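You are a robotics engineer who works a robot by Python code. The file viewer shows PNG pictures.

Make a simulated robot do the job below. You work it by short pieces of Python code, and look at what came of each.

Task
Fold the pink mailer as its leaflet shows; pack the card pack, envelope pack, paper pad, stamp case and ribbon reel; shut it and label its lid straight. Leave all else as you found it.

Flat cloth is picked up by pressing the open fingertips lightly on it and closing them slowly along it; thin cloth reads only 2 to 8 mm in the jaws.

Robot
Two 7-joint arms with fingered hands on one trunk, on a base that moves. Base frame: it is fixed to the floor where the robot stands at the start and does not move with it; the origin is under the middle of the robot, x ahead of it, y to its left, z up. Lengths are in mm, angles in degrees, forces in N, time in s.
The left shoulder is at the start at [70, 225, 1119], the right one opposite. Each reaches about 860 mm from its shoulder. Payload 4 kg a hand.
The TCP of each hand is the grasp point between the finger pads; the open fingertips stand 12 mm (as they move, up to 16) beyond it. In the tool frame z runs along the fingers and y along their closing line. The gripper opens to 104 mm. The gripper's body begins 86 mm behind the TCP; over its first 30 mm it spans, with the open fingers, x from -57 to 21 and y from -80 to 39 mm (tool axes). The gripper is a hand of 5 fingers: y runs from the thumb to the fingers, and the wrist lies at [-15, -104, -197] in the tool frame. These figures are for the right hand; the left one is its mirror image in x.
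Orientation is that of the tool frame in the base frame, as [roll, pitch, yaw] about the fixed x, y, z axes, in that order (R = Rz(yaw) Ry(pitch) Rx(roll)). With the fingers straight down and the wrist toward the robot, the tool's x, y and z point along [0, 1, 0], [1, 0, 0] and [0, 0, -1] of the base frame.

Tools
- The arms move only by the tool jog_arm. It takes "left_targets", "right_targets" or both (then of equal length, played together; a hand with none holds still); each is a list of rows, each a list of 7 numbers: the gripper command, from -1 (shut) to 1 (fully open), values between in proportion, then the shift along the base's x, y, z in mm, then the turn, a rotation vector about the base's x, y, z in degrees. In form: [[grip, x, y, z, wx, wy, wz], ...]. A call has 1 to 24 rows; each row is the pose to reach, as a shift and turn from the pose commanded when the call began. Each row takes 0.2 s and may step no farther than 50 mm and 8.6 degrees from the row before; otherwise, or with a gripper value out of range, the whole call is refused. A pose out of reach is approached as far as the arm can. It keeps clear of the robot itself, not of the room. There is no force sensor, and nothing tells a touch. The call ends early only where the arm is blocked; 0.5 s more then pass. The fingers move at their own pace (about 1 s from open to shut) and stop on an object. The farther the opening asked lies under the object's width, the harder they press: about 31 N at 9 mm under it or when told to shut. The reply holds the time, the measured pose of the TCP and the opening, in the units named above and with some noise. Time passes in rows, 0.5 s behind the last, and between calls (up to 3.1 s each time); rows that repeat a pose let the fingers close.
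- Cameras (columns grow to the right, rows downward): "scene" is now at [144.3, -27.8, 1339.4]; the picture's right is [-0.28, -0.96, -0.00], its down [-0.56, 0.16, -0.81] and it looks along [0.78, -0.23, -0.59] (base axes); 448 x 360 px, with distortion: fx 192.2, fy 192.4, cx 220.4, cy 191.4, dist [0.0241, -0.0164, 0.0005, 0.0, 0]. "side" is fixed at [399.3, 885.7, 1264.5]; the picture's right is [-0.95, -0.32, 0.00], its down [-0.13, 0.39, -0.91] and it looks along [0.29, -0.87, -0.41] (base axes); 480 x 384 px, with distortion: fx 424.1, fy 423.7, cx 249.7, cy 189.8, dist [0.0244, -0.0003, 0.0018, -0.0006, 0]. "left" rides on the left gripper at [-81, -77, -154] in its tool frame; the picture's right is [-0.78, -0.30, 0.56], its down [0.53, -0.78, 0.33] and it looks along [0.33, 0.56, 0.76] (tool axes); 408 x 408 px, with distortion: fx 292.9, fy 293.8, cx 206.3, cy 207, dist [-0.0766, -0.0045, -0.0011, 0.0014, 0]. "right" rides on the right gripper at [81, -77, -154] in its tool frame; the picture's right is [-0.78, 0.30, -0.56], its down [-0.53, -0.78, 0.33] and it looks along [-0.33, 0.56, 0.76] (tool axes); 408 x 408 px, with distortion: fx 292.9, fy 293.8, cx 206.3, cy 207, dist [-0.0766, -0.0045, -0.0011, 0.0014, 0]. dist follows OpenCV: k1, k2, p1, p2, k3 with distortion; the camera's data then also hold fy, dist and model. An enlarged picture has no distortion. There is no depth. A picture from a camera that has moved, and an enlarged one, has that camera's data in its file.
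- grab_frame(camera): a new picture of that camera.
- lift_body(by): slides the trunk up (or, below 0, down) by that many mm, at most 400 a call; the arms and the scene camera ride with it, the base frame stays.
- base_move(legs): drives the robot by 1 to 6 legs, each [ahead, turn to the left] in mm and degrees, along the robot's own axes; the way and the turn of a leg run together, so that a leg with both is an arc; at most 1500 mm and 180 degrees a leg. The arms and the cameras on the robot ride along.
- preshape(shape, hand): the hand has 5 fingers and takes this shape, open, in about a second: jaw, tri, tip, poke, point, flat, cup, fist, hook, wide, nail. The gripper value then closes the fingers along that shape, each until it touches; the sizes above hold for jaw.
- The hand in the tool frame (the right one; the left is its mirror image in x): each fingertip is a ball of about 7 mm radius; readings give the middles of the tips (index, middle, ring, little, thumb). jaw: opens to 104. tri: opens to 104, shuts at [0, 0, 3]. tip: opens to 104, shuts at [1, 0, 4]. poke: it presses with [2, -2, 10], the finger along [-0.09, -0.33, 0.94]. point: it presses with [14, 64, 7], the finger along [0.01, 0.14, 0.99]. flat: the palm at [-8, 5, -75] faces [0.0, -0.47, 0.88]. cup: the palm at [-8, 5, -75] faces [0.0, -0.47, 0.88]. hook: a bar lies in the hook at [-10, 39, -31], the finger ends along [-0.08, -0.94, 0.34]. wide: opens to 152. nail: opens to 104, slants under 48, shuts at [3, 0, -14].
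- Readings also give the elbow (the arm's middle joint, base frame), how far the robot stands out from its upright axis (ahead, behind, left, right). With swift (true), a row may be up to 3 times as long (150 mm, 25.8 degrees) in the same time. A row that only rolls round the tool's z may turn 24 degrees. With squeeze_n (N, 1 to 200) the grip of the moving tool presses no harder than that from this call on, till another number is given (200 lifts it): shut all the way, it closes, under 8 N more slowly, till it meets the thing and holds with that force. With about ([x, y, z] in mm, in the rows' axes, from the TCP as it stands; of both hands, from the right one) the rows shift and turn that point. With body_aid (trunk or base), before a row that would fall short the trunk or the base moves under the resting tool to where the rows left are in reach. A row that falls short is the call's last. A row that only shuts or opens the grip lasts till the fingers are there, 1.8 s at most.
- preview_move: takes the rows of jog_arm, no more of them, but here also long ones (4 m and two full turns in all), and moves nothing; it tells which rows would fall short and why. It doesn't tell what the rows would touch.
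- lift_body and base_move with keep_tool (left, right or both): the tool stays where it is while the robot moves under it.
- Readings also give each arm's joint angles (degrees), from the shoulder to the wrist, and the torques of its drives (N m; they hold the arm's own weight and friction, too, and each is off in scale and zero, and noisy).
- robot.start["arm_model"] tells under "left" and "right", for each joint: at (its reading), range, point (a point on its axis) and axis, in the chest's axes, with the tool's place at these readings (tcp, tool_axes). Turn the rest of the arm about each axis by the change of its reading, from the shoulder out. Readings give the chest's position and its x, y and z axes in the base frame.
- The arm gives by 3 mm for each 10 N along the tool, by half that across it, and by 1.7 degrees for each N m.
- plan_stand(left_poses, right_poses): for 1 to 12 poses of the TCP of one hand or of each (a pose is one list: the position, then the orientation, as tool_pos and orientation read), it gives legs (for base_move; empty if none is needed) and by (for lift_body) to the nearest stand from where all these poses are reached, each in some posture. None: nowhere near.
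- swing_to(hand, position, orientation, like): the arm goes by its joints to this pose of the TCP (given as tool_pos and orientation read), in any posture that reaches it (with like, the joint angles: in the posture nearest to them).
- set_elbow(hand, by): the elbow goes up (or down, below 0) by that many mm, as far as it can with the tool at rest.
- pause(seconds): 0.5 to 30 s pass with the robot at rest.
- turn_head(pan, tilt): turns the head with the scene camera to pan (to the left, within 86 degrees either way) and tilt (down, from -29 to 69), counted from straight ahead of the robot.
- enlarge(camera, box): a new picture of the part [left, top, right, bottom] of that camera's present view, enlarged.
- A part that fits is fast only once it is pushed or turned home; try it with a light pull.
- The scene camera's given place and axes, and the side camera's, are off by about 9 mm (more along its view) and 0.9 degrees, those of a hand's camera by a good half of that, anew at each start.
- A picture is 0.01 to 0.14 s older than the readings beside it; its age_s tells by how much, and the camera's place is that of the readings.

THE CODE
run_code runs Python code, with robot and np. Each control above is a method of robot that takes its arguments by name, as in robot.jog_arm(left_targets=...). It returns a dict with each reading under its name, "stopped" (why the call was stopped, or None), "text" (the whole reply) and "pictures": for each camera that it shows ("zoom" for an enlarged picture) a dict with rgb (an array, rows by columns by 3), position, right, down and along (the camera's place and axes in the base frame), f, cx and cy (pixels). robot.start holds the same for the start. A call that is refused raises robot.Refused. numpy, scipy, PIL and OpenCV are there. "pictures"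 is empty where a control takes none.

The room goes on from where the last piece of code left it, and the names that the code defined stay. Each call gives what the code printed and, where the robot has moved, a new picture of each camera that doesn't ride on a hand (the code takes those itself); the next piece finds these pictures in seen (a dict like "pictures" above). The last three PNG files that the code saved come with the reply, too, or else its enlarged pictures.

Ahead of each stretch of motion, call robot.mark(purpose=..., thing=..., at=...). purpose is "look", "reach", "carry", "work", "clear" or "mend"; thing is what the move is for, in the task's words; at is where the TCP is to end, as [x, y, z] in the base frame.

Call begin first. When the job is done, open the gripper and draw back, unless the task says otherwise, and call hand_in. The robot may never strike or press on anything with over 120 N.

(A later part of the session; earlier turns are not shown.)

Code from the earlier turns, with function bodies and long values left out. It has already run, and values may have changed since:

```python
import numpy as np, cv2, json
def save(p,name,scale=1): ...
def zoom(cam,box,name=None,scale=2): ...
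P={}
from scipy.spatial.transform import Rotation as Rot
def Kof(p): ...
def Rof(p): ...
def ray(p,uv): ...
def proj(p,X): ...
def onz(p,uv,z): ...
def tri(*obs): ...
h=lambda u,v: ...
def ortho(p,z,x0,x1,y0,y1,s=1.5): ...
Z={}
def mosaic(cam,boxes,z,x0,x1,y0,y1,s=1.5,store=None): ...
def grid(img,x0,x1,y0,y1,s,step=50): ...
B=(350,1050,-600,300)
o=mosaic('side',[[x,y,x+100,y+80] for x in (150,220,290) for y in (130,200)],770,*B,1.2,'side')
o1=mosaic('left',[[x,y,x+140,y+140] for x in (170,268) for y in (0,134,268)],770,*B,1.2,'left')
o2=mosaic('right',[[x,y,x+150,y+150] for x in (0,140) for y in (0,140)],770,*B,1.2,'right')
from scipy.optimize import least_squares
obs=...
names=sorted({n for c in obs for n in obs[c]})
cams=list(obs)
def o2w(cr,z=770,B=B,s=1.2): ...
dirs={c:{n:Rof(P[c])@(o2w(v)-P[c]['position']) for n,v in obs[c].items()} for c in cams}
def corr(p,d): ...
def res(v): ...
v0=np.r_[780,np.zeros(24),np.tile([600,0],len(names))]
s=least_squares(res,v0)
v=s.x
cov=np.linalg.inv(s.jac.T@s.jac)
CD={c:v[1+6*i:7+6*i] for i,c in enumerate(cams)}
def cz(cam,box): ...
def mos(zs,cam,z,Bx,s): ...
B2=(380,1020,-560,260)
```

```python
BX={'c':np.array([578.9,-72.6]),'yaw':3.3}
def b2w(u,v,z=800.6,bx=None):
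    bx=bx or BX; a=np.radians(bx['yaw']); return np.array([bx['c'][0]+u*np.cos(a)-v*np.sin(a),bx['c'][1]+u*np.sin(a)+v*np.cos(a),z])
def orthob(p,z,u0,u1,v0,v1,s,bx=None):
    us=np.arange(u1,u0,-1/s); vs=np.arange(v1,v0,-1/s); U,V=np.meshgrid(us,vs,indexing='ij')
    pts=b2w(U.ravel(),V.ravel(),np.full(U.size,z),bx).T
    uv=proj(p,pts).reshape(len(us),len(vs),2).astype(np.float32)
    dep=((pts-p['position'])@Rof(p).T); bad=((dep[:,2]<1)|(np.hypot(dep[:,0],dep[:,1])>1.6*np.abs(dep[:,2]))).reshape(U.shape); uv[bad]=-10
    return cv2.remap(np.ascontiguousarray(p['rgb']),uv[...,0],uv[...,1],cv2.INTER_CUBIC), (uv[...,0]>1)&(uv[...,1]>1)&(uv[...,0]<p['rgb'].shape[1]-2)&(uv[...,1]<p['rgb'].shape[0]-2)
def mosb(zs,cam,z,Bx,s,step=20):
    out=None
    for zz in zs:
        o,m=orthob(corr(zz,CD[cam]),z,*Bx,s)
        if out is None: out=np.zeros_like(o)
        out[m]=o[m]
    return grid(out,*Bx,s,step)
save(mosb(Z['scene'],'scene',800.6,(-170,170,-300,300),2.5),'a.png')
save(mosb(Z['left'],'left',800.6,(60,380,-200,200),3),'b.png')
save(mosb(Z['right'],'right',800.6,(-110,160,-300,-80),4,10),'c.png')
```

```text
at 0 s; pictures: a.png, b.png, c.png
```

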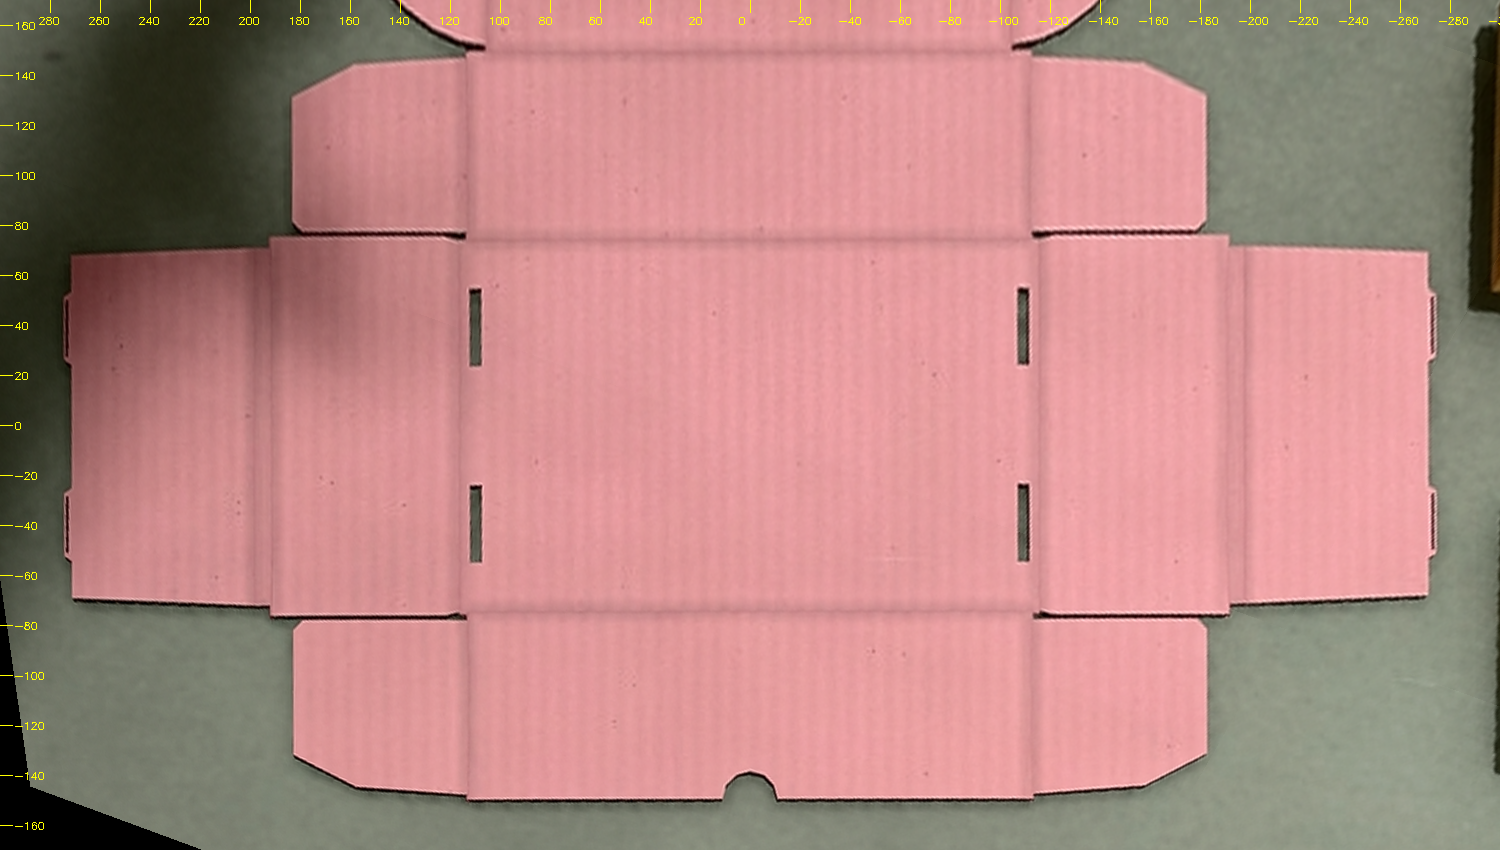

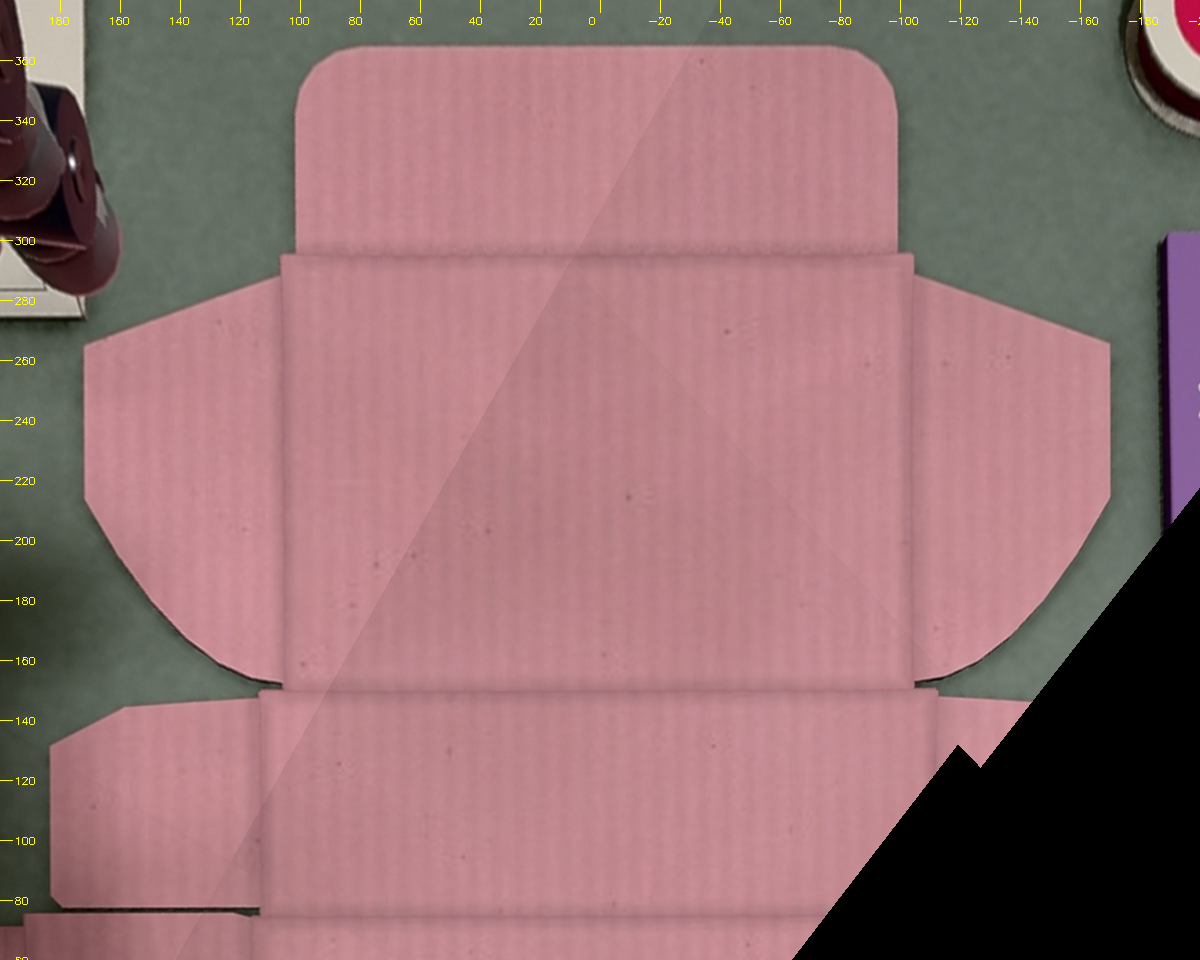

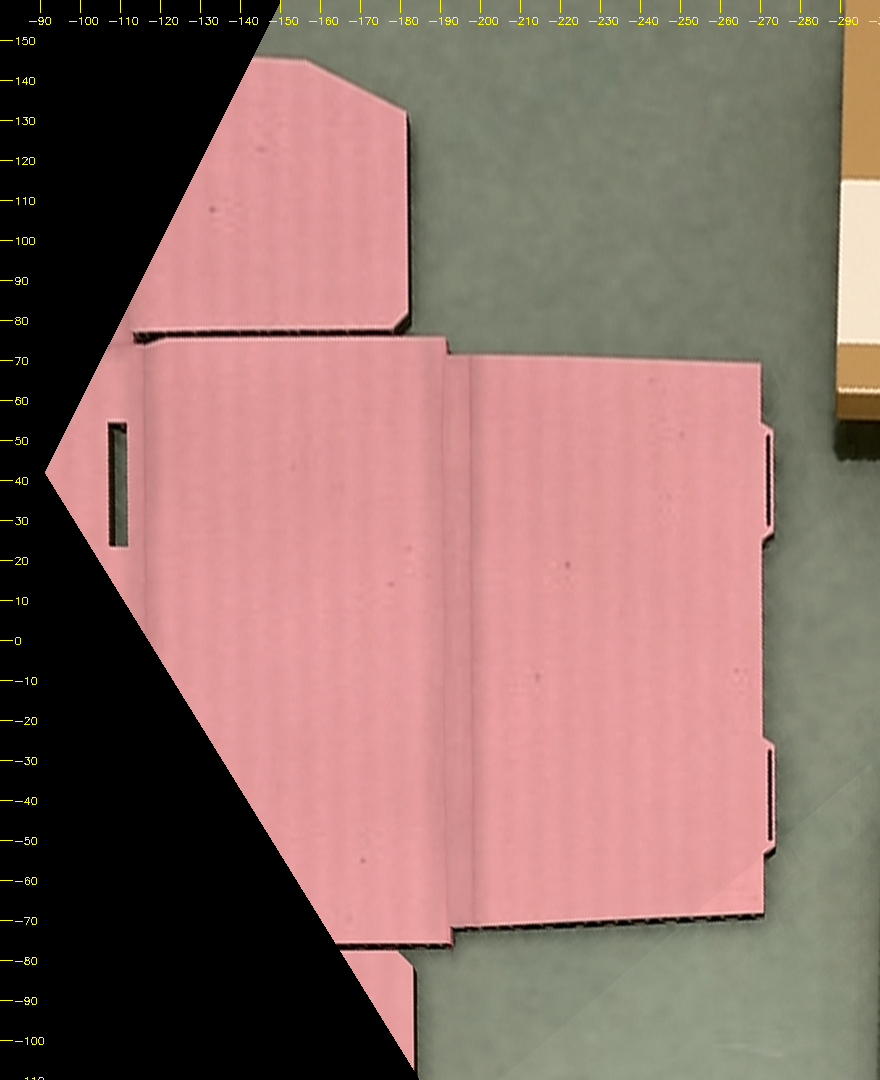

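```python
zoom('side',[245,230,325,280],'a.png',2)
zoom('right',[70,70,140,150],'b.png',2)
zoom('right',[150,300,250,400],'c.png',2)
```

```text
at 0 s; pictures: a.png, b.png, c.png
```

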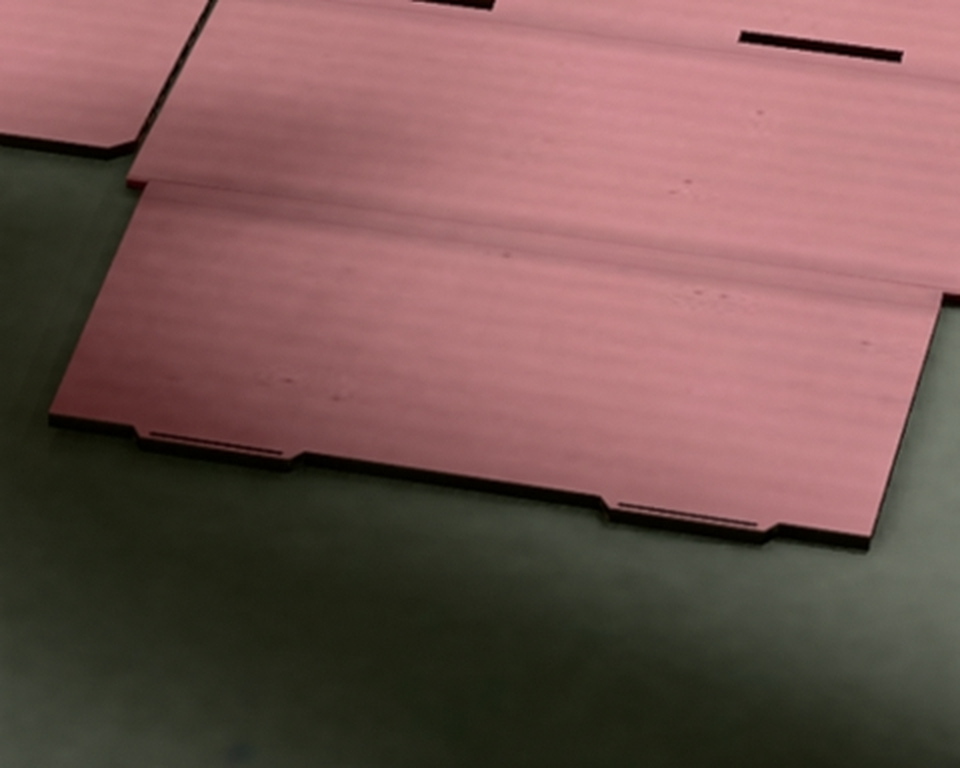

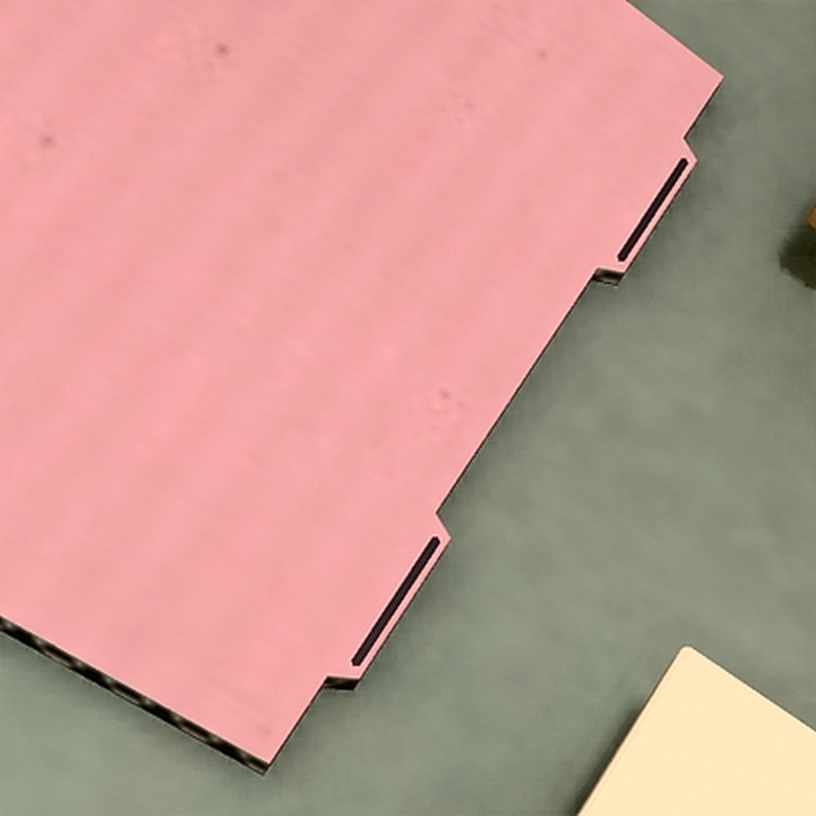

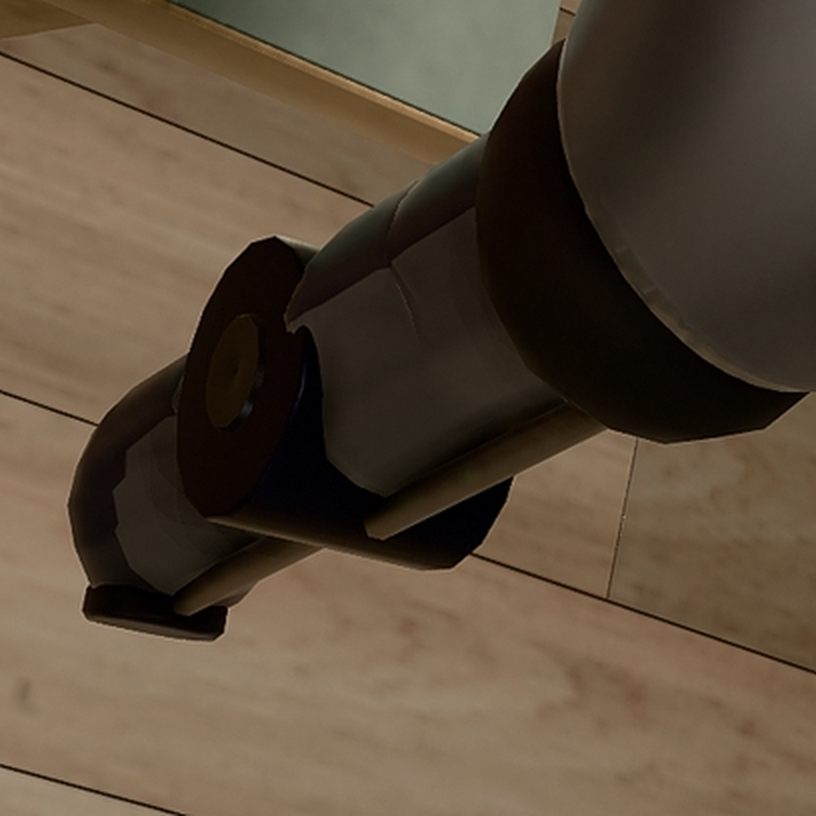

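```python
print(robot.plan_stand(left_poses=[[579,0,805,180,0,90],[600,220,805,180,0,90]],right_poses=[[950,-50,805,180,0,90],[430,-120,805,180,0,90],[600,-350,805,180,0,90],[960,-250,805,180,0,90]])['text'])
print(robot.preview_move(right_targets=[[1,20,340,-100,0,0,0],[1,540,400,-130,0,0,0]])['text'])
print([m for m in dir(robot) if not m.startswith('_')])
zoom('side',[380,200,480,384],'a.png',1)
zoom('side',[230,0,480,200],'b.png',2)
```

```text
legs: [[375.0, 0.0], [0.0, 15.0]]
by: 200.0
right hand would fall short: row 1, 2 (row 1: joint 1, 2 at its end (1 is at the shoulder); short by 8.0 mm and 0.0 degrees; no clear posture reaches the last pose from here; it does with the base 200.0 mm ahead and 0.0 to the left and the trunk moved by -150.0; with body_aid the robot looks for a place from which the rows are in reach)
right fingertips at the last pose, as now bent (base frame): [[1006.0, -53.0, 807.0], [1007.0, -70.0, 806.0], [1007.0, -87.0, 810.0], [1005.0, -102.0, 829.0], [889.0, -59.0, 808.0]]
['Refused', 'start']
at 0 s; pictures: scene, side, a.png, b.png
```

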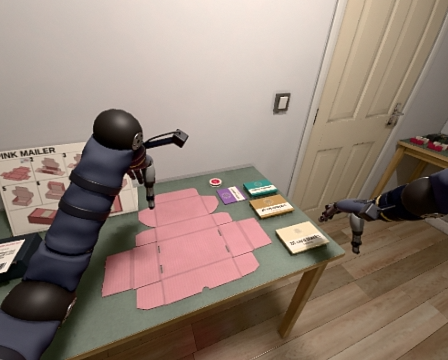

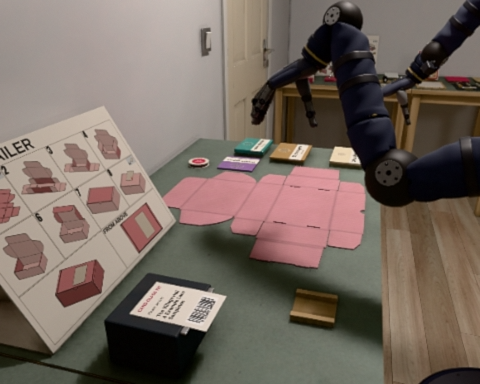

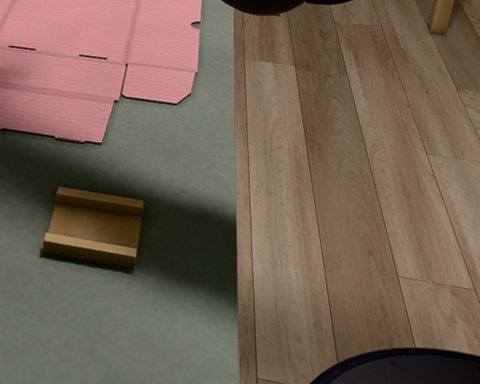

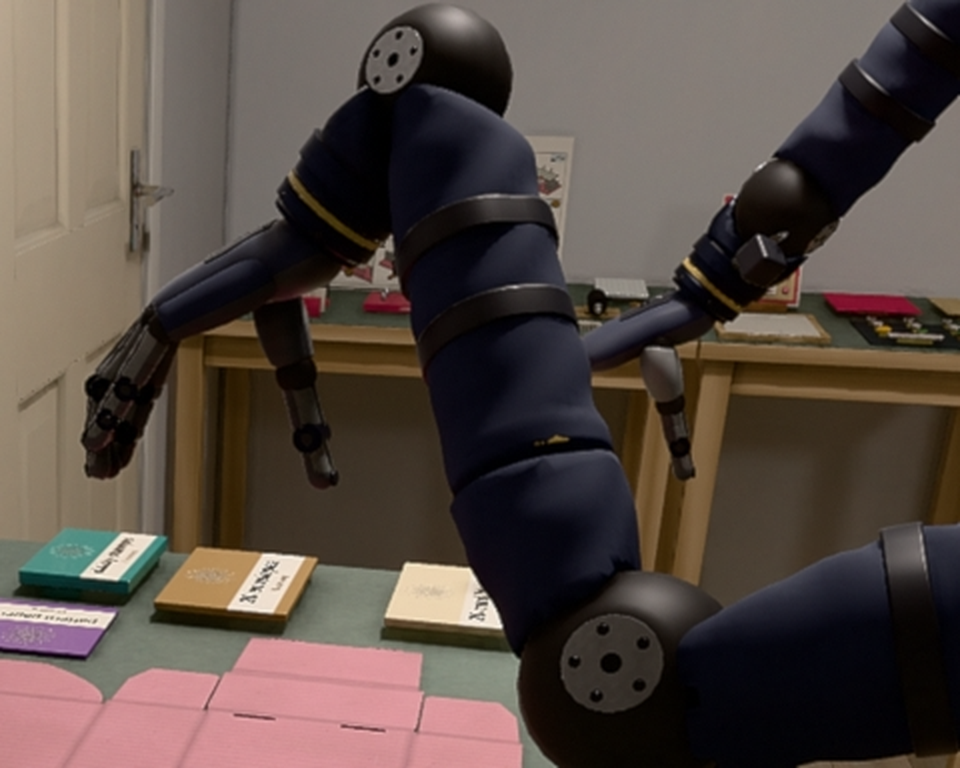

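```python
AM=robot.start['arm_model']
S=dict(robot.start)
def fk(side,q,full=False):
    m=AM[side]; R=np.eye(3); t=np.zeros(3); pts=[]; axs=[]
    for i in range(7):
        a=np.array(m['axis'][i]); a=a/np.linalg.norm(a); p=np.array(m['point'][i])
        pts.append(R@p+t); axs.append(R@a)
        Ri=Rot.from_rotvec(a*np.radians(q[i]-m['at'][i])).as_matrix()
        t=R@(p-Ri@p)+t; R=R@Ri
    T=np.array(m['tool_axes']).T; u,s,vt=np.linalg.svd(T); T=u@vt
    out=(R@np.array(m['tcp'])+t, R@T)
    return out+(np.array(pts),np.array(axs)) if full else out
def rpy2R(o): return Rot.from_euler('xyz',o,degrees=True).as_matrix()
def R2rpy(R): return Rot.from_matrix(R).as_euler('xyz',degrees=True)
def pose(side,r=None):
    r=r or S; return np.array(r[side+'_tool_pos'],float),rpy2R(r[side+'_orientation'])
for sd in ('left','right'):
    p,R,pts,axs=fk(sd,np.zeros(7),True); print(sd,p,'\n',R,'\n',pts,'\n',axs)
def toolview(zz,side,xplane=0,ax='x',rng=(-160,130,-250,40),s=3,r=None):
    p,R=pose(side,r); a=np.arange(rng[0],rng[1],1/s); b=np.arange(rng[2],rng[3],1/s); Bz,A=np.meshgrid(b,a,indexing='ij')
    L=np.stack([np.full(A.size,xplane),A.ravel(),Bz.ravel()],1) if ax=='x' else np.stack([A.ravel(),np.full(A.size,xplane),Bz.ravel()],1)
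    uv=proj(zz,L@R.T+p).reshape(*A.shape,2).astype(np.float32)
    img=cv2.remap(np.ascontiguousarray(zz['rgb']),uv[...,0],uv[...,1],cv2.INTER_CUBIC)
    img=(255*(img/255.)**0.6).astype(np.uint8)
    st=20 if s<5 else 10
    for v in range(int(np.ceil(rng[0]/st)*st),rng[1],st):
        c=int((v-rng[0])*s); cv2.line(img,(c,0),(c,8),(255,255,0),1); cv2.putText(img,str(v),(c-12,20),0,.35,(255,255,0),1)
    for v in range(int(np.ceil(rng[2]/st)*st),rng[3],st):
        c=int((v-rng[2])*s); cv2.line(img,(0,c),(8,c),(255,255,0),1); cv2.putText(img,str(v),(10,c+4),0,.35,(255,255,0),1)
    for t in (r or S)[side+'_fingertips']:
        w=proj(zz,R@np.array(t)+p)[0]
        d=np.linalg.norm(uv-w,axis=2); i,j=np.unravel_index(d.argmin(),d.shape); cv2.circle(img,(int(j),int(i)),int(7*s),(0,255,0),1)
    return img
zz=cz('side',[235,0,385,135]); save(toolview(zz,'left'),'a.png')
zz=cz('left',[0,100,300,400]); save(toolview(zz,'left',rng=(-100,100,-150,30),s=5),'b.png')
```

```text
left [  34.76  210.02 -860.41] 
 [[ 0.   0.8 -0.6]
 [ 1.  -0.  -0. ]
 [-0.  -0.6 -0.8]] 
 [[  69.8   155.2     0.1 ]
 [  69.72  225.2     0.05]
 [  69.82  225.18  -98.97]
 [  89.82  225.12 -329.99]
 [  69.85  225.06 -429.26]
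 [  69.97  225.08 -640.04]
 [  70.    225.04 -695.02]] 
 [[ 0. -1.  0.]
 [ 1. -0.  0.]
 [-0.  0.  1.]
 [-0. -1.  0.]
 [-0.  0.  1.]
 [-0. -1.  0.]
 [-0.  0.  1.]]
right [  34.54 -209.83 -860.25] 
 [[ 0.   0.8 -0.6]
 [ 1.  -0.   0. ]
 [-0.  -0.6 -0.8]] 
 [[  69.8  -154.8     0.1 ]
 [  69.8  -224.8     0.1 ]
 [  69.85 -224.78  -98.94]
 [  89.82 -224.83 -329.88]
 [  69.78 -224.85 -429.13]
 [  69.78 -224.85 -639.87]
 [  69.79 -224.85 -694.85]] 
 [[ 0. -1.  0.]
 [-1. -0. -0.]
 [ 0. -0. -1.]
 [-0. -1.  0.]
 [ 0. -0. -1.]
 [-0. -1.  0.]
 [ 0. -0. -1.]]
at 0 s; pictures: a.png, b.png
```

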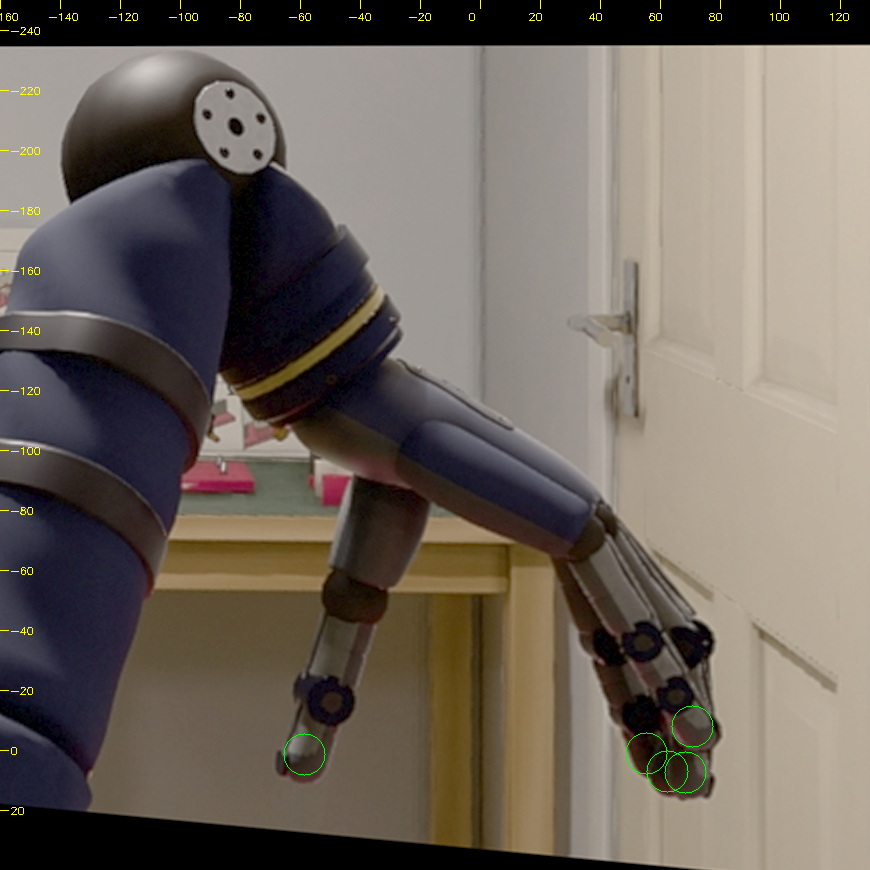

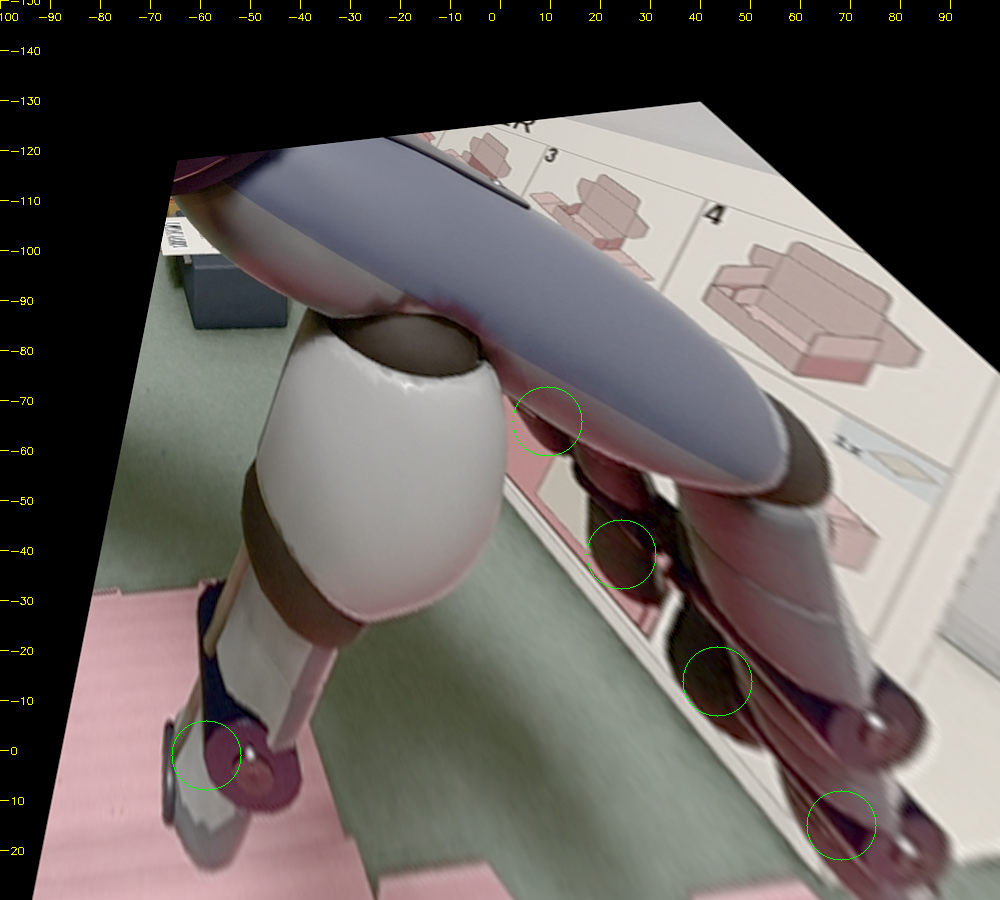

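```python
def chest(r=None):
    r=r or S; return np.array(r['chest position'],float),np.array(r['chest axes'],float).T
def Rz(a): return Rot.from_euler('z',a,degrees=True).as_matrix()
def Ry(a): return Rot.from_euler('y',a,degrees=True).as_matrix()
def Rx(a): return Rot.from_euler('x',a,degrees=True).as_matrix()
R0=np.array([[0,1,0],[1,0,0],[0,0,-1.]])
def ori(yaw=0,pitch=0,roll=0):
    # yaw: heading of tool y (thumb->fingers); pitch>0: tool z swings toward that heading; roll>0: tool z swings to its left
    return Rz(yaw)@Rx(roll)@Ry(-pitch)@R0
LIM=np.array(AM['left']['range'])
def ik1(side,p,R,q0,ch=None,it=60):
    cp,cR=ch or chest(); p=cR.T@(np.array(p)-cp); R=cR.T@R; q=np.array(q0,float)
    for k in range(it):
        t,T,pts,axs=fk(side,q,True)
        e=np.r_[(p-t)/300,Rot.from_matrix(R@T.T).as_rotvec()]
        if np.abs(e).max()<5e-4: return q,True
        J=np.r_[np.cross(axs,t-pts).T/300,axs.T]
        free=np.ones(7,bool)
        for _ in range(2):
            Jf=J*free; dq=np.degrees(Jf.T@np.linalg.solve(Jf@Jf.T+1e-3*np.eye(6),e))
            hit=((q<=LIM[:,0])&(dq<0))|((q>=LIM[:,1])&(dq>0))
            if not hit.any(): break
            free&=~hit
        dq*=min(1,25/max(np.abs(dq).max(),1e-9)); q=np.clip(q+dq,LIM[:,0],LIM[:,1])
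    return q,False
rng=np.random.default_rng(0)
def iks(side,p,R,ch=None,n=14,show=3):
    out=[]; cp,cR=ch or chest()
    for k in range(n):
        q0=np.array([rng.uniform(0,70),rng.uniform(0,80),rng.uniform(-80,40),rng.uniform(40,110),rng.uniform(-120,120),rng.uniform(-70,70),rng.uniform(-120,120)])
        q,ok=ik1(side,p,R,q0,ch)
        if ok:
            m=np.minimum(q-LIM[:,0],LIM[:,1]-q).min(); el=cR@fk(side,q,True)[2][3]+cp; out.append((m,q,el))
    out.sort(key=lambda a:-a[0])
    for m,q,el in out[:show]: print('  ',side,'margin %.0f'%m,np.round(q),'elbow',np.round(el))
    if not out and show: print('  ',side,'none')
    return out
print(ori(0,40)[:,2],ori(0,0,20)[:,2])
for bx,dz in ((0,0),(100,0),(100,80),(180,80)):
    ch=(np.array([bx,0,1119.7+dz]),np.eye(3)); print(bx,dz)
    print(' scoop front'); iks('right',b2w(-140,-50,820),ori(3,35),ch,show=1)
    print(' hold'); iks('left',b2w(40,50,812),ori(-70,0),ch,show=1)
    print(' far lid'); iks('right',b2w(350,0,812),ori(3,0),ch,show=1)
    print(' right side'); iks('right',b2w(0,-270,812),ori(93,25),ch,show=1); iks('right',b2w(0,-270,812),ori(-87,-10),ch,show=1)
    print(' left side'); iks('left',b2w(0,270,812),ori(-87,25),ch,show=1)
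```

```text
[ 0.64  0.   -0.77] [ 0.    0.34 -0.94]
0 0
 scoop front
   right margin 7 [-25. -11. -11. 137. -11. -41.  -5.] elbow [ -48. -159.  818.]
 hold
   left margin 38 [ 64.  15. -64.  67.  76. -63. -28.] elbow [365. 291. 985.]
 far lid
   right none
 right side
   right none
   right margin 11 [  45.  -12.   26.   80.  -54. -101.   54.] elbow [ 312. -162.  904.]
 left side
   left margin 49 [ 60.  48. -70.  69. -44.  66.  91.] elbow [ 276.  458. 1007.]
100 0
 scoop front
   right none
 hold
   left margin 49 [ 66.  27. -77.  95.  72. -56.  -5.] elbow [ 448.  357. 1000.]
 far lid
   right none
 right side
   right margin 34 [ 68.  62. -89.  64. -28.  81.  71.] elbow [ 329. -508. 1058.]
   right margin 22 [  91.   56. -108.  105. -112.   93.  -41.] elbow [ 370. -488. 1116.]
 left side
   left margin 49 [ 60.  65. -81.  95. -37.  52.  90.] elbow [ 309.  515. 1042.]
100 80
 scoop front
   right margin 12 [-49. -10. -10. 132.  -5. -12. -10.] elbow [ -62. -165.  972.]
 hold
   left margin 49 [ 69.  26. -95.  89.  75. -39.  -6.] elbow [ 456.  349. 1089.]
 far lid
   right none
 right side
   right margin 32 [ 56.  54. -80.  52. -32.  83.  64.] elbow [ 344. -482. 1086.]
   right margin 26 [  75.   54. -101.   99. -122.   89.  -40.] elbow [ 373. -479. 1140.]
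 left side
   left margin 58 [ 40.  57. -64.  86. -46.  55.  86.] elbow [ 302.  491. 1055.]
180 80
 scoop front
   right margin 10 [  2.  49. -93. 134. -73. -88.  95.] elbow [ 256. -463.  970.]
 hold
   left margin 38 [ 27.  19. -48. 106.  44. -73. -16.] elbow [408. 316. 924.]
 far lid
   right margin 25 [  72.    2.  -92.   33. -123.   43. -136.] elbow [ 565. -217. 1099.]
 right side
   right margin 42 [ 55.  69. -89.  74. -26.  73.  60.] elbow [ 362. -526. 1121.]
   right margin 24 [  74.   62. -105.  116. -125.   91.  -31.] elbow [ 413. -508. 1148.]
 left side
   left margin 42 [ 16.  63. -44. 102. -55.  52.  90.] elbow [ 309.  513. 1047.]
at 0 s; pictures: none, as the robot has not moved
```

```python
def upd(r):
    for k,v in r.items():
        if k not in('pictures',): S[k]=v
    if r.get('stopped'): print('STOPPED:',r['stopped'])
    return r
def st(*sides):
    for sd in sides or('left','right'):
        print(sd,S[sd+'_tool_pos'],S[sd+'_orientation'],'gap',S[sd+'_finger_gap'],S[sd+'_shape'],'q',S[sd+'_joint angles'],'elbow',S[sd+'_elbow'])
def tips(sd):
    p,R=pose(sd); return np.array(S[sd+'_fingertips'])@R.T+p
robot.mark(purpose='reach',thing='front wall of the pink mailer',at=[430,-20,830])
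r=upd(robot.preshape(shape='nail',hand='left')); print(r['text'])
r=upd(robot.jog_arm(left_targets=[[-0.3,0,0,0,0,0,0]])); print(r['text'])
zz=cz('side',[245,60,345,140]); save(toolview(zz,'left',rng=(-70,80,-100,25),s=7),'a.png')
zoom('left',[120,130,300,310],'b.png',2)
for bx,dz in ((0,0),(0,80),(60,80)):
    ch=(np.array([bx,0,1119.7+dz]),np.eye(3)); print(bx,dz)
    iks('left',b2w(-140,60,820),ori(3,35),ch,show=2); iks('right',b2w(40,-50,812),ori(75,0),ch,show=2)
```

```text
time_s: 0.9
left_tool_pos: [610.2, 19.9, 1039.4]
left_orientation: [-180.0, -0.1, 90.1]
left_finger_gap: 103.1
left_shape: nail
left_fingertips: [[-1.8, 57.5, 3.1], [8.7, -4.1, -42.2], [24.4, -7.9, -50.2], [35.8, -9.2, -55.1], [0.2, -58.8, 1.3]]
left_joint angles: [67.2, -1.8, -32.8, 87.7, 15.8, -113.8, 36.4]
left_joint torques: [19.89, -2.02, 2.53, 3.11, -0.28, 0.6, -0.21]
left_elbow: [380.9, 201.4, 1007.5]
right_tool_pos: [407.9, -459.6, 940.8]
right_orientation: [-180.0, -0.1, 90.0]
right_finger_gap: 103.7
right_shape: jaw
right_fingertips: [[6.2, 57.9, 3.5], [-11.3, 59.4, 4.2], [-28.7, 58.8, -0.4], [-43.5, 56.9, -18.6], [0.2, -58.7, 1.7]]
right_joint angles: [-7.7, 146.3, -38.2, 122.9, 62.4, 8.1, 69.1]
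right_joint torques: [6.1, 9.2, 2.1, -4.2, 0.14, 0.3, 0.01]
right_elbow: [121.4, -419.2, 1383.1]
trunk travel left (down, up): [-614.0, 326.0]
robot x, y, heading: [-0.7, -2.7, 0.1]
stands out: [677.0, 270.0, 308.0, 524.0]
chest position: [0.6, -0.9, 1119.7]
chest axes: [[1.0, 0.0, -0.0001], [0.0, 1.0, 0.0002], [0.0001, -0.0002, 1.0]]
head pan, tilt: [-16.4, 35.8]
time_s: 2.5
left_tool_pos: [610.2, 19.8, 1039.4]
left_orientation: [-180.0, -0.1, 90.0]
left_finger_gap: 36.4
left_shape: nail
left_fingertips: [[-2.1, 25.2, -14.7], [8.9, -3.8, -46.7], [24.8, -6.8, -54.4], [36.2, -8.0, -61.6], [-1.2, -25.1, -15.1]]
left_joint angles: [67.2, -1.9, -32.8, 87.7, 15.8, -113.8, 36.4]
left_joint torques: [20.25, -1.91, 2.67, 3.23, -0.3, 0.61, -0.17]
left_elbow: [380.9, 201.4, 1007.5]
right_tool_pos: [407.9, -459.6, 940.8]
right_orientation: [-180.0, -0.1, 90.0]
right_finger_gap: 103.7
right_shape: jaw
right_fingertips: [[6.2, 57.9, 3.5], [-11.3, 59.4, 4.2], [-28.7, 58.8, -0.4], [-43.5, 56.9, -18.6], [0.2, -58.7, 1.7]]
right_joint angles: [-7.7, 146.3, -38.2, 122.9, 62.4, 8.1, 69.1]
right_joint torques: [6.15, 8.77, 1.87, -4.18, 0.14, 0.38, 0.01]
right_elbow: [121.4, -419.2, 1383.1]
left joints allow a turn about the tool's z of: [120.0, -90.0]
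trunk travel left (down, up): [-614.0, 326.0]
robot x, y, heading: [-0.7, -2.7, 0.1]
stands out: [676.0, 270.0, 308.0, 524.0]
chest position: [0.7, -0.9, 1119.7]
chest axes: [[1.0, 0.0, -0.0002], [0.0, 1.0, 0.0002], [0.0002, -0.0002, 1.0]]
head pan, tilt: [-16.4, 35.8]
0 0
   left margin 24 [  4.   4. -59. 120. -56. -78.  54.] elbow [102. 231. 791.]
   left margin 24 [ 11.   8. -65. 120. -52. -85.  59.] elbow [140. 252. 798.]
   right margin 54 [ 70.  32. -74.  69.  99. -61. -48.] elbow [ 343. -385. 1025.]
   right margin 49 [ 65.  31. -65.  69.  92. -66. -47.] elbow [ 339. -378. 1003.]
0 80
   left margin 34 [ 12.  12. -71. 109. -54. -81.  75.] elbow [145. 278. 882.]
   left margin 31 [  2.   8. -61. 109. -60. -72.  69.] elbow [ 93. 255. 871.]
   right margin 51 [ 62.  28. -73.  61.  97. -57. -56.] elbow [ 337. -365. 1065.]
   right margin 44 [ 49.  21. -43.  61.  74. -71. -57.] elbow [ 317. -330. 1007.]
60 80
   left margin 29 [  7.  14. -77. 114. -61. -86.  76.] elbow [174. 285. 878.]
   left margin 26 [ -16.    3.  -55.  114.  107.   62. -114.] elbow [ 50. 229. 879.]
   right margin 61 [ 61.  38. -78.  80.  94. -51. -45.] elbow [ 370. -413. 1071.]
   right margin 57 [ 68.  39. -90.  80. 102. -45. -46.] elbow [ 381. -415. 1099.]
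at 3 s; pictures: scene, side, a.png, b.png
```

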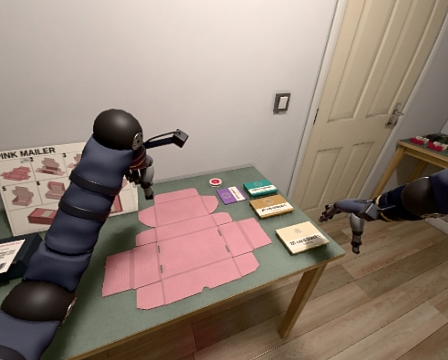

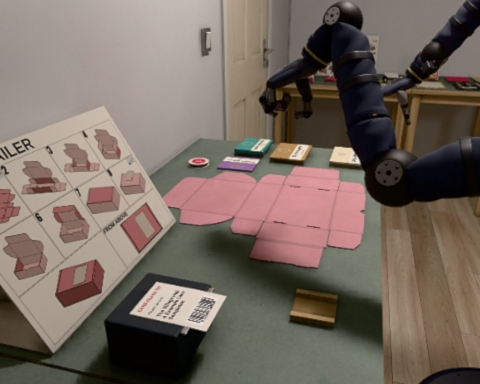

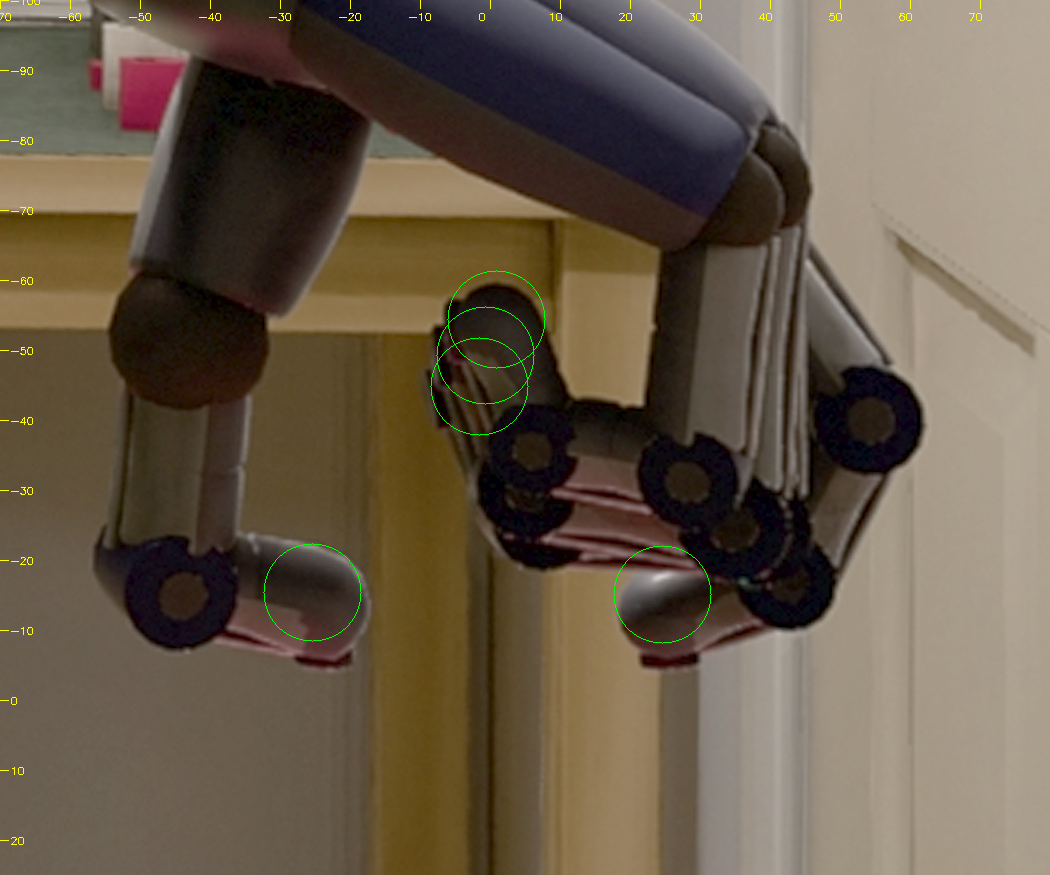

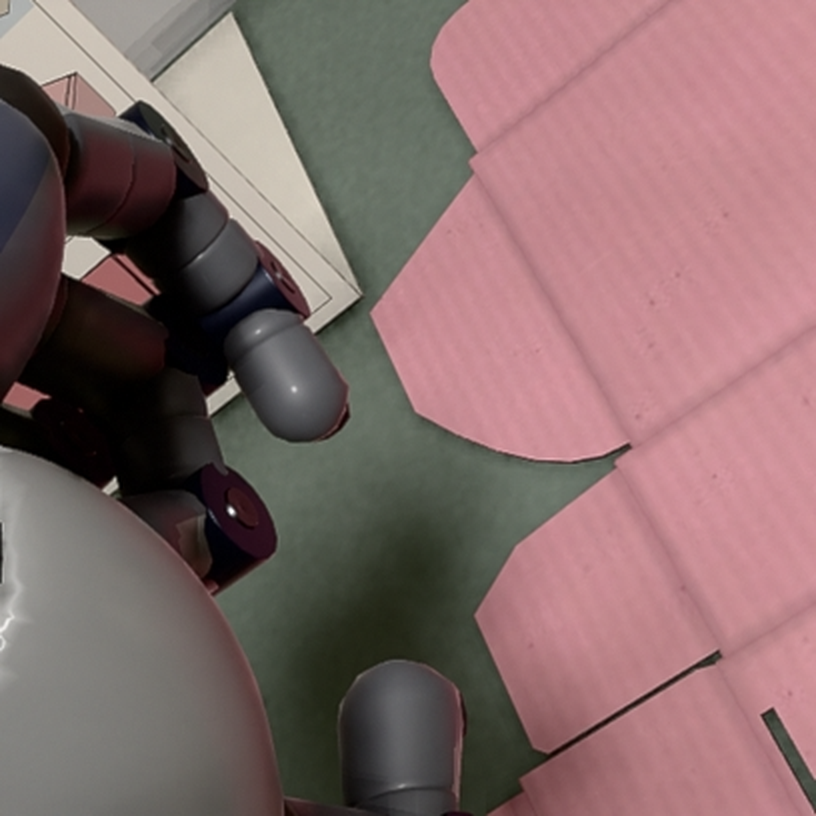

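```python
print(proj(corr(P['side'],CD['side']),tips('left')))
def avgz(cam,box,n=6):
    zs=[zoom(cam,box) for i in range(n)]; z=dict(zs[0]); z['rgb']=np.mean([q['rgb'] for q in zs],0).astype(np.uint8); return corr(z,CD[cam])
zz=avgz('side',[262,85,322,133]); print(zz['f'])
save(toolview(zz,'left',rng=(-60,55,-30,5),s=12),'a.png')
zz=avgz('left',[165,195,215,245]); save((255*(zz['rgb']/255.)**.6).astype(np.uint8),'b.png',2)
zz=avgz('right',[145,335,195,385]); save((255*(zz['rgb']/255.)**.5).astype(np.uint8),'c.png',2)
```

```text
[[274.91 112.23]
 [287.32  99.23]
 [286.99  97.06]
 [286.31  94.57]
 [297.73 113.93]]
3395.0
at 3 s; pictures: a.png, b.png, c.png
```

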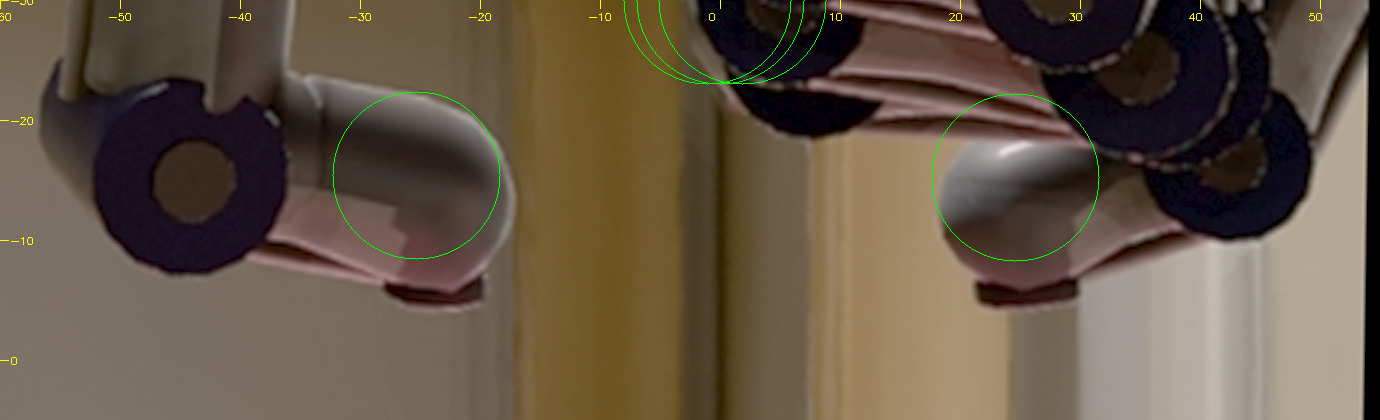

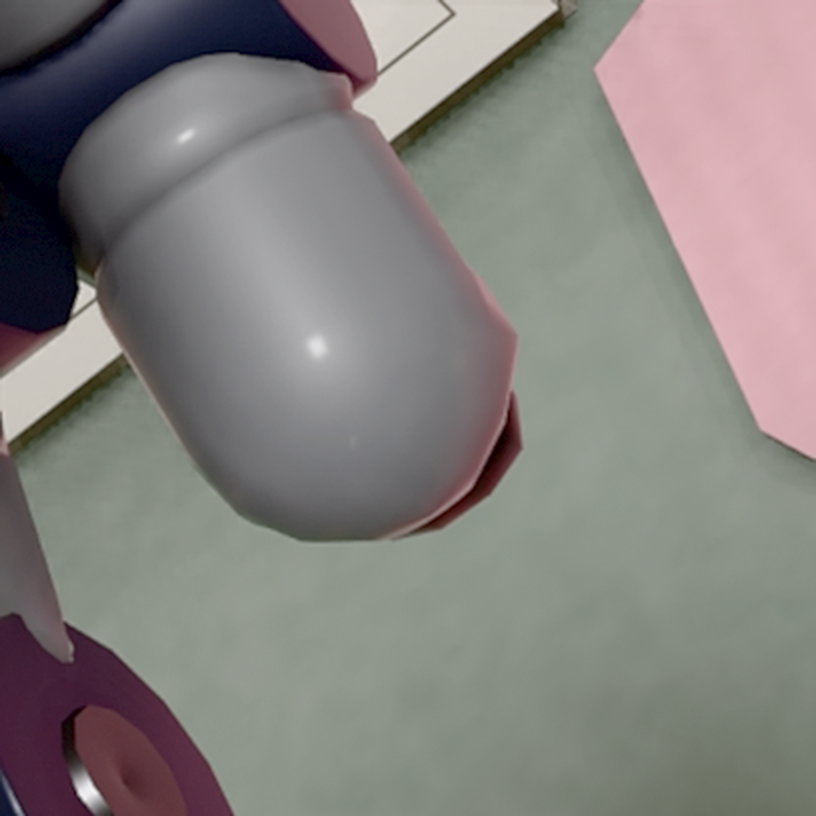

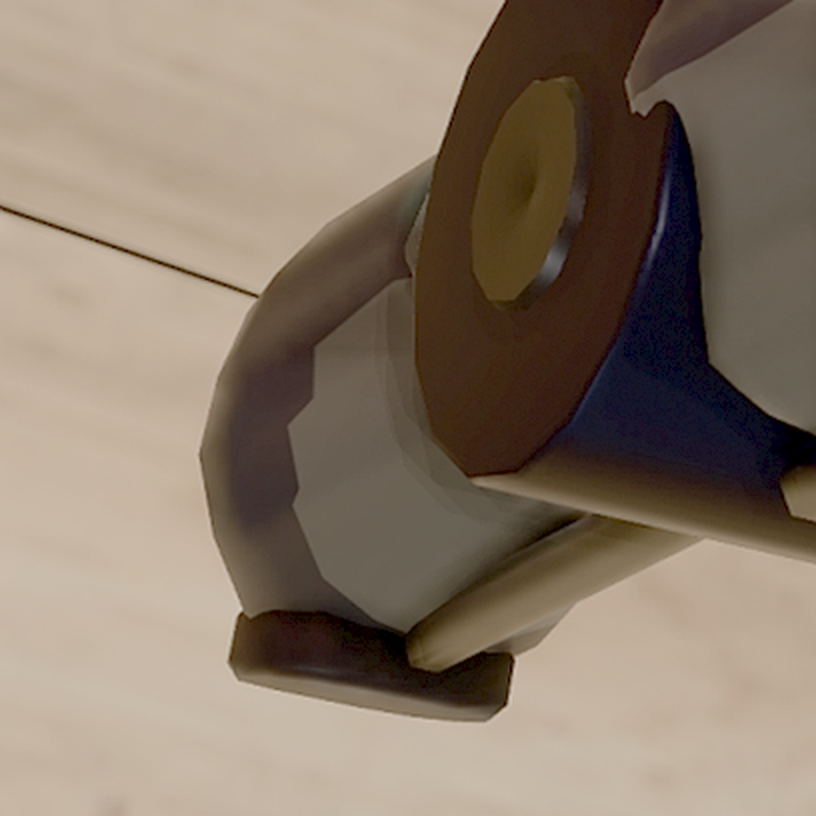

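```python
from scipy.spatial.transform import Slerp
CMD={'left':[np.array([610.2,19.8,1039.4]),rpy2R([-180,-0.1,90]),-0.3],'right':[np.array([407.9,-459.6,940.8]),rpy2R([-180,-0.1,90]),1.0]}
def sync(sd): CMD[sd][0],CMD[sd][1]=pose(sd)
def ang(Ra,Rb): return np.degrees(np.linalg.norm(Rot.from_matrix(Rb@Ra.T).as_rotvec()))
def lerp(a,b,t):
    return [a[0]+(b[0]-a[0])*t, Rot.from_rotvec(Rot.from_matrix(b[1]@a[1].T).as_rotvec()*t).as_matrix()@a[1], a[2]+(b[2]-a[2])*t]
def W(sd,p=None,R=None,g=None,prev=None):
    c=prev or CMD[sd]; return [c[0].copy() if p is None else np.array(p,float), c[1].copy() if R is None else R, c[2] if g is None else g]
def seg(a,b,v=40,w=8,n=None):
    n=n or max(1,int(np.ceil(max(np.linalg.norm(b[0]-a[0])/v,ang(a[1],b[1])/w)-1e-6)))
    return [lerp(a,b,(i+1)/n) for i in range(n)]
def path(sd,wps,v=40,w=8,start=None):
    # wps: (p,R,g[,v]) ; None keeps the last value
    cur=start or CMD[sd]; out=[]
    for wp in wps:
        b=W(sd,*wp[:3],prev=cur); out+=seg(cur,b,wp[3] if len(wp)>3 else v,w); cur=b
    return out
def rows(sd,ps):
    c=CMD[sd]; return [[float(np.clip(p[2],-1,1))]+[float(x) for x in (p[0]-c[0])]+[float(x) for x in np.degrees(Rot.from_matrix(p[1]@c[1].T).as_rotvec())] for p in ps]
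def run(left=None,right=None,quiet=False,**kw):
    d={k:list(v) for k,v in (('left',left),('right',right)) if v}; n=max(len(v) for v in d.values())
    for k in d: d[k]+=[d[k][-1]]*(n-len(d[k]))
    nch=int(np.ceil(n/24)); sz=int(np.ceil(n/nch))
    for i in range(0,n,sz):
        r=upd(robot.jog_arm(**{k+'_targets':rows(k,v[i:i+sz]) for k,v in d.items()},**kw))
        for k,v in d.items(): CMD[k]=[np.array(v[i:i+sz][-1][0]),np.array(v[i:i+sz][-1][1]),v[i:i+sz][-1][2]]
        if r.get('stopped') or 'short' in r['text'] or 'blocked' in r['text']:
            print('!!',r['text']); return False
    if not quiet:
        for k in d: rep(k)
    return True
def rep(k):
    p,R=pose(k); print(k,'t',S['time_s'],'pos',p,'err',p-CMD[k][0],'rot err',np.degrees(Rot.from_matrix(R@CMD[k][1].T).as_rotvec()),'gap',S[k+'_finger_gap'],'q',np.round(S[k+'_joint angles']))
def prev(left=None,right=None):
    d={k:list(v) for k,v in (('left',left),('right',right)) if v}; n=max(len(v) for v in d.values())
    for k in d: d[k]+=[d[k][-1]]*(n-len(d[k]))
    idx=sorted(set(np.round(np.linspace(0,n-1,min(n,24))).astype(int)))
    t=robot.preview_move(**{k+'_targets':rows(k,[v[i] for i in idx]) for k,v in d.items()})['text']
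    print('\n'.join(l for l in t.split('\n') if 'fingertips' not in l)); return 'short' not in t
def swing(sd,p,R,like=None):
    kw={} if like is None else {'like':[float(x) for x in like]}
    r=upd(robot.swing_to(hand=sd,position=[float(x) for x in p],orientation=[float(x) for x in R2rpy(R)],**kw))
    CMD[sd][0]=np.array(p,float); CMD[sd][1]=R; rep(sd); return r
def mark(purpose,thing,at): robot.mark(purpose=purpose,thing=thing,at=[float(x) for x in at])
def shape(sd,sh):
    upd(robot.preshape(shape=sh,hand=sd)); CMD[sd][2]=1.0
def tcp_for(tip_w,R,tip_t): return np.array(tip_w)-R@np.array(tip_t)
RL=ori(3.3,6); TH=np.array([-1.2,-25.1,-15.1])
pl=tcp_for(b2w(-165,70,830),RL,TH); print(pl)
iks('left',pl,RL)
pa=path('left',[([500,0,950],ori(3.3,3),None),(pl,RL,None)])
prev(left=pa)
iks('right',b2w(30,-45,860),ori(93.3,0))
```

```text
[436.57  -9.49 817.61]
   left margin 23 [  95.   10. -118.  121. -138.   87.  -54.] elbow [ 398.  262. 1142.]
   left margin 19 [  83.   15. -107.  121. -145.   95.  -65.] elbow [ 392.  290. 1075.]
   left margin 15 [  10.   -8.  -43.  121.  -30. -100.   32.] elbow [140. 163. 802.]
every row is in reach
   right margin 44 [ 80.  30. -84.  63. 115. -71. -67.] elbow [ 363. -373. 1073.]
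   right margin 44 [ 80.  30. -82.  64. -66.  71. 114.] elbow [ 362. -373. 1070.]
   right margin 41 [ 76.  29. -75.  63. -71.  74. 115.] elbow [ 361. -369. 1053.]
at 3 s; pictures: scene, side
```

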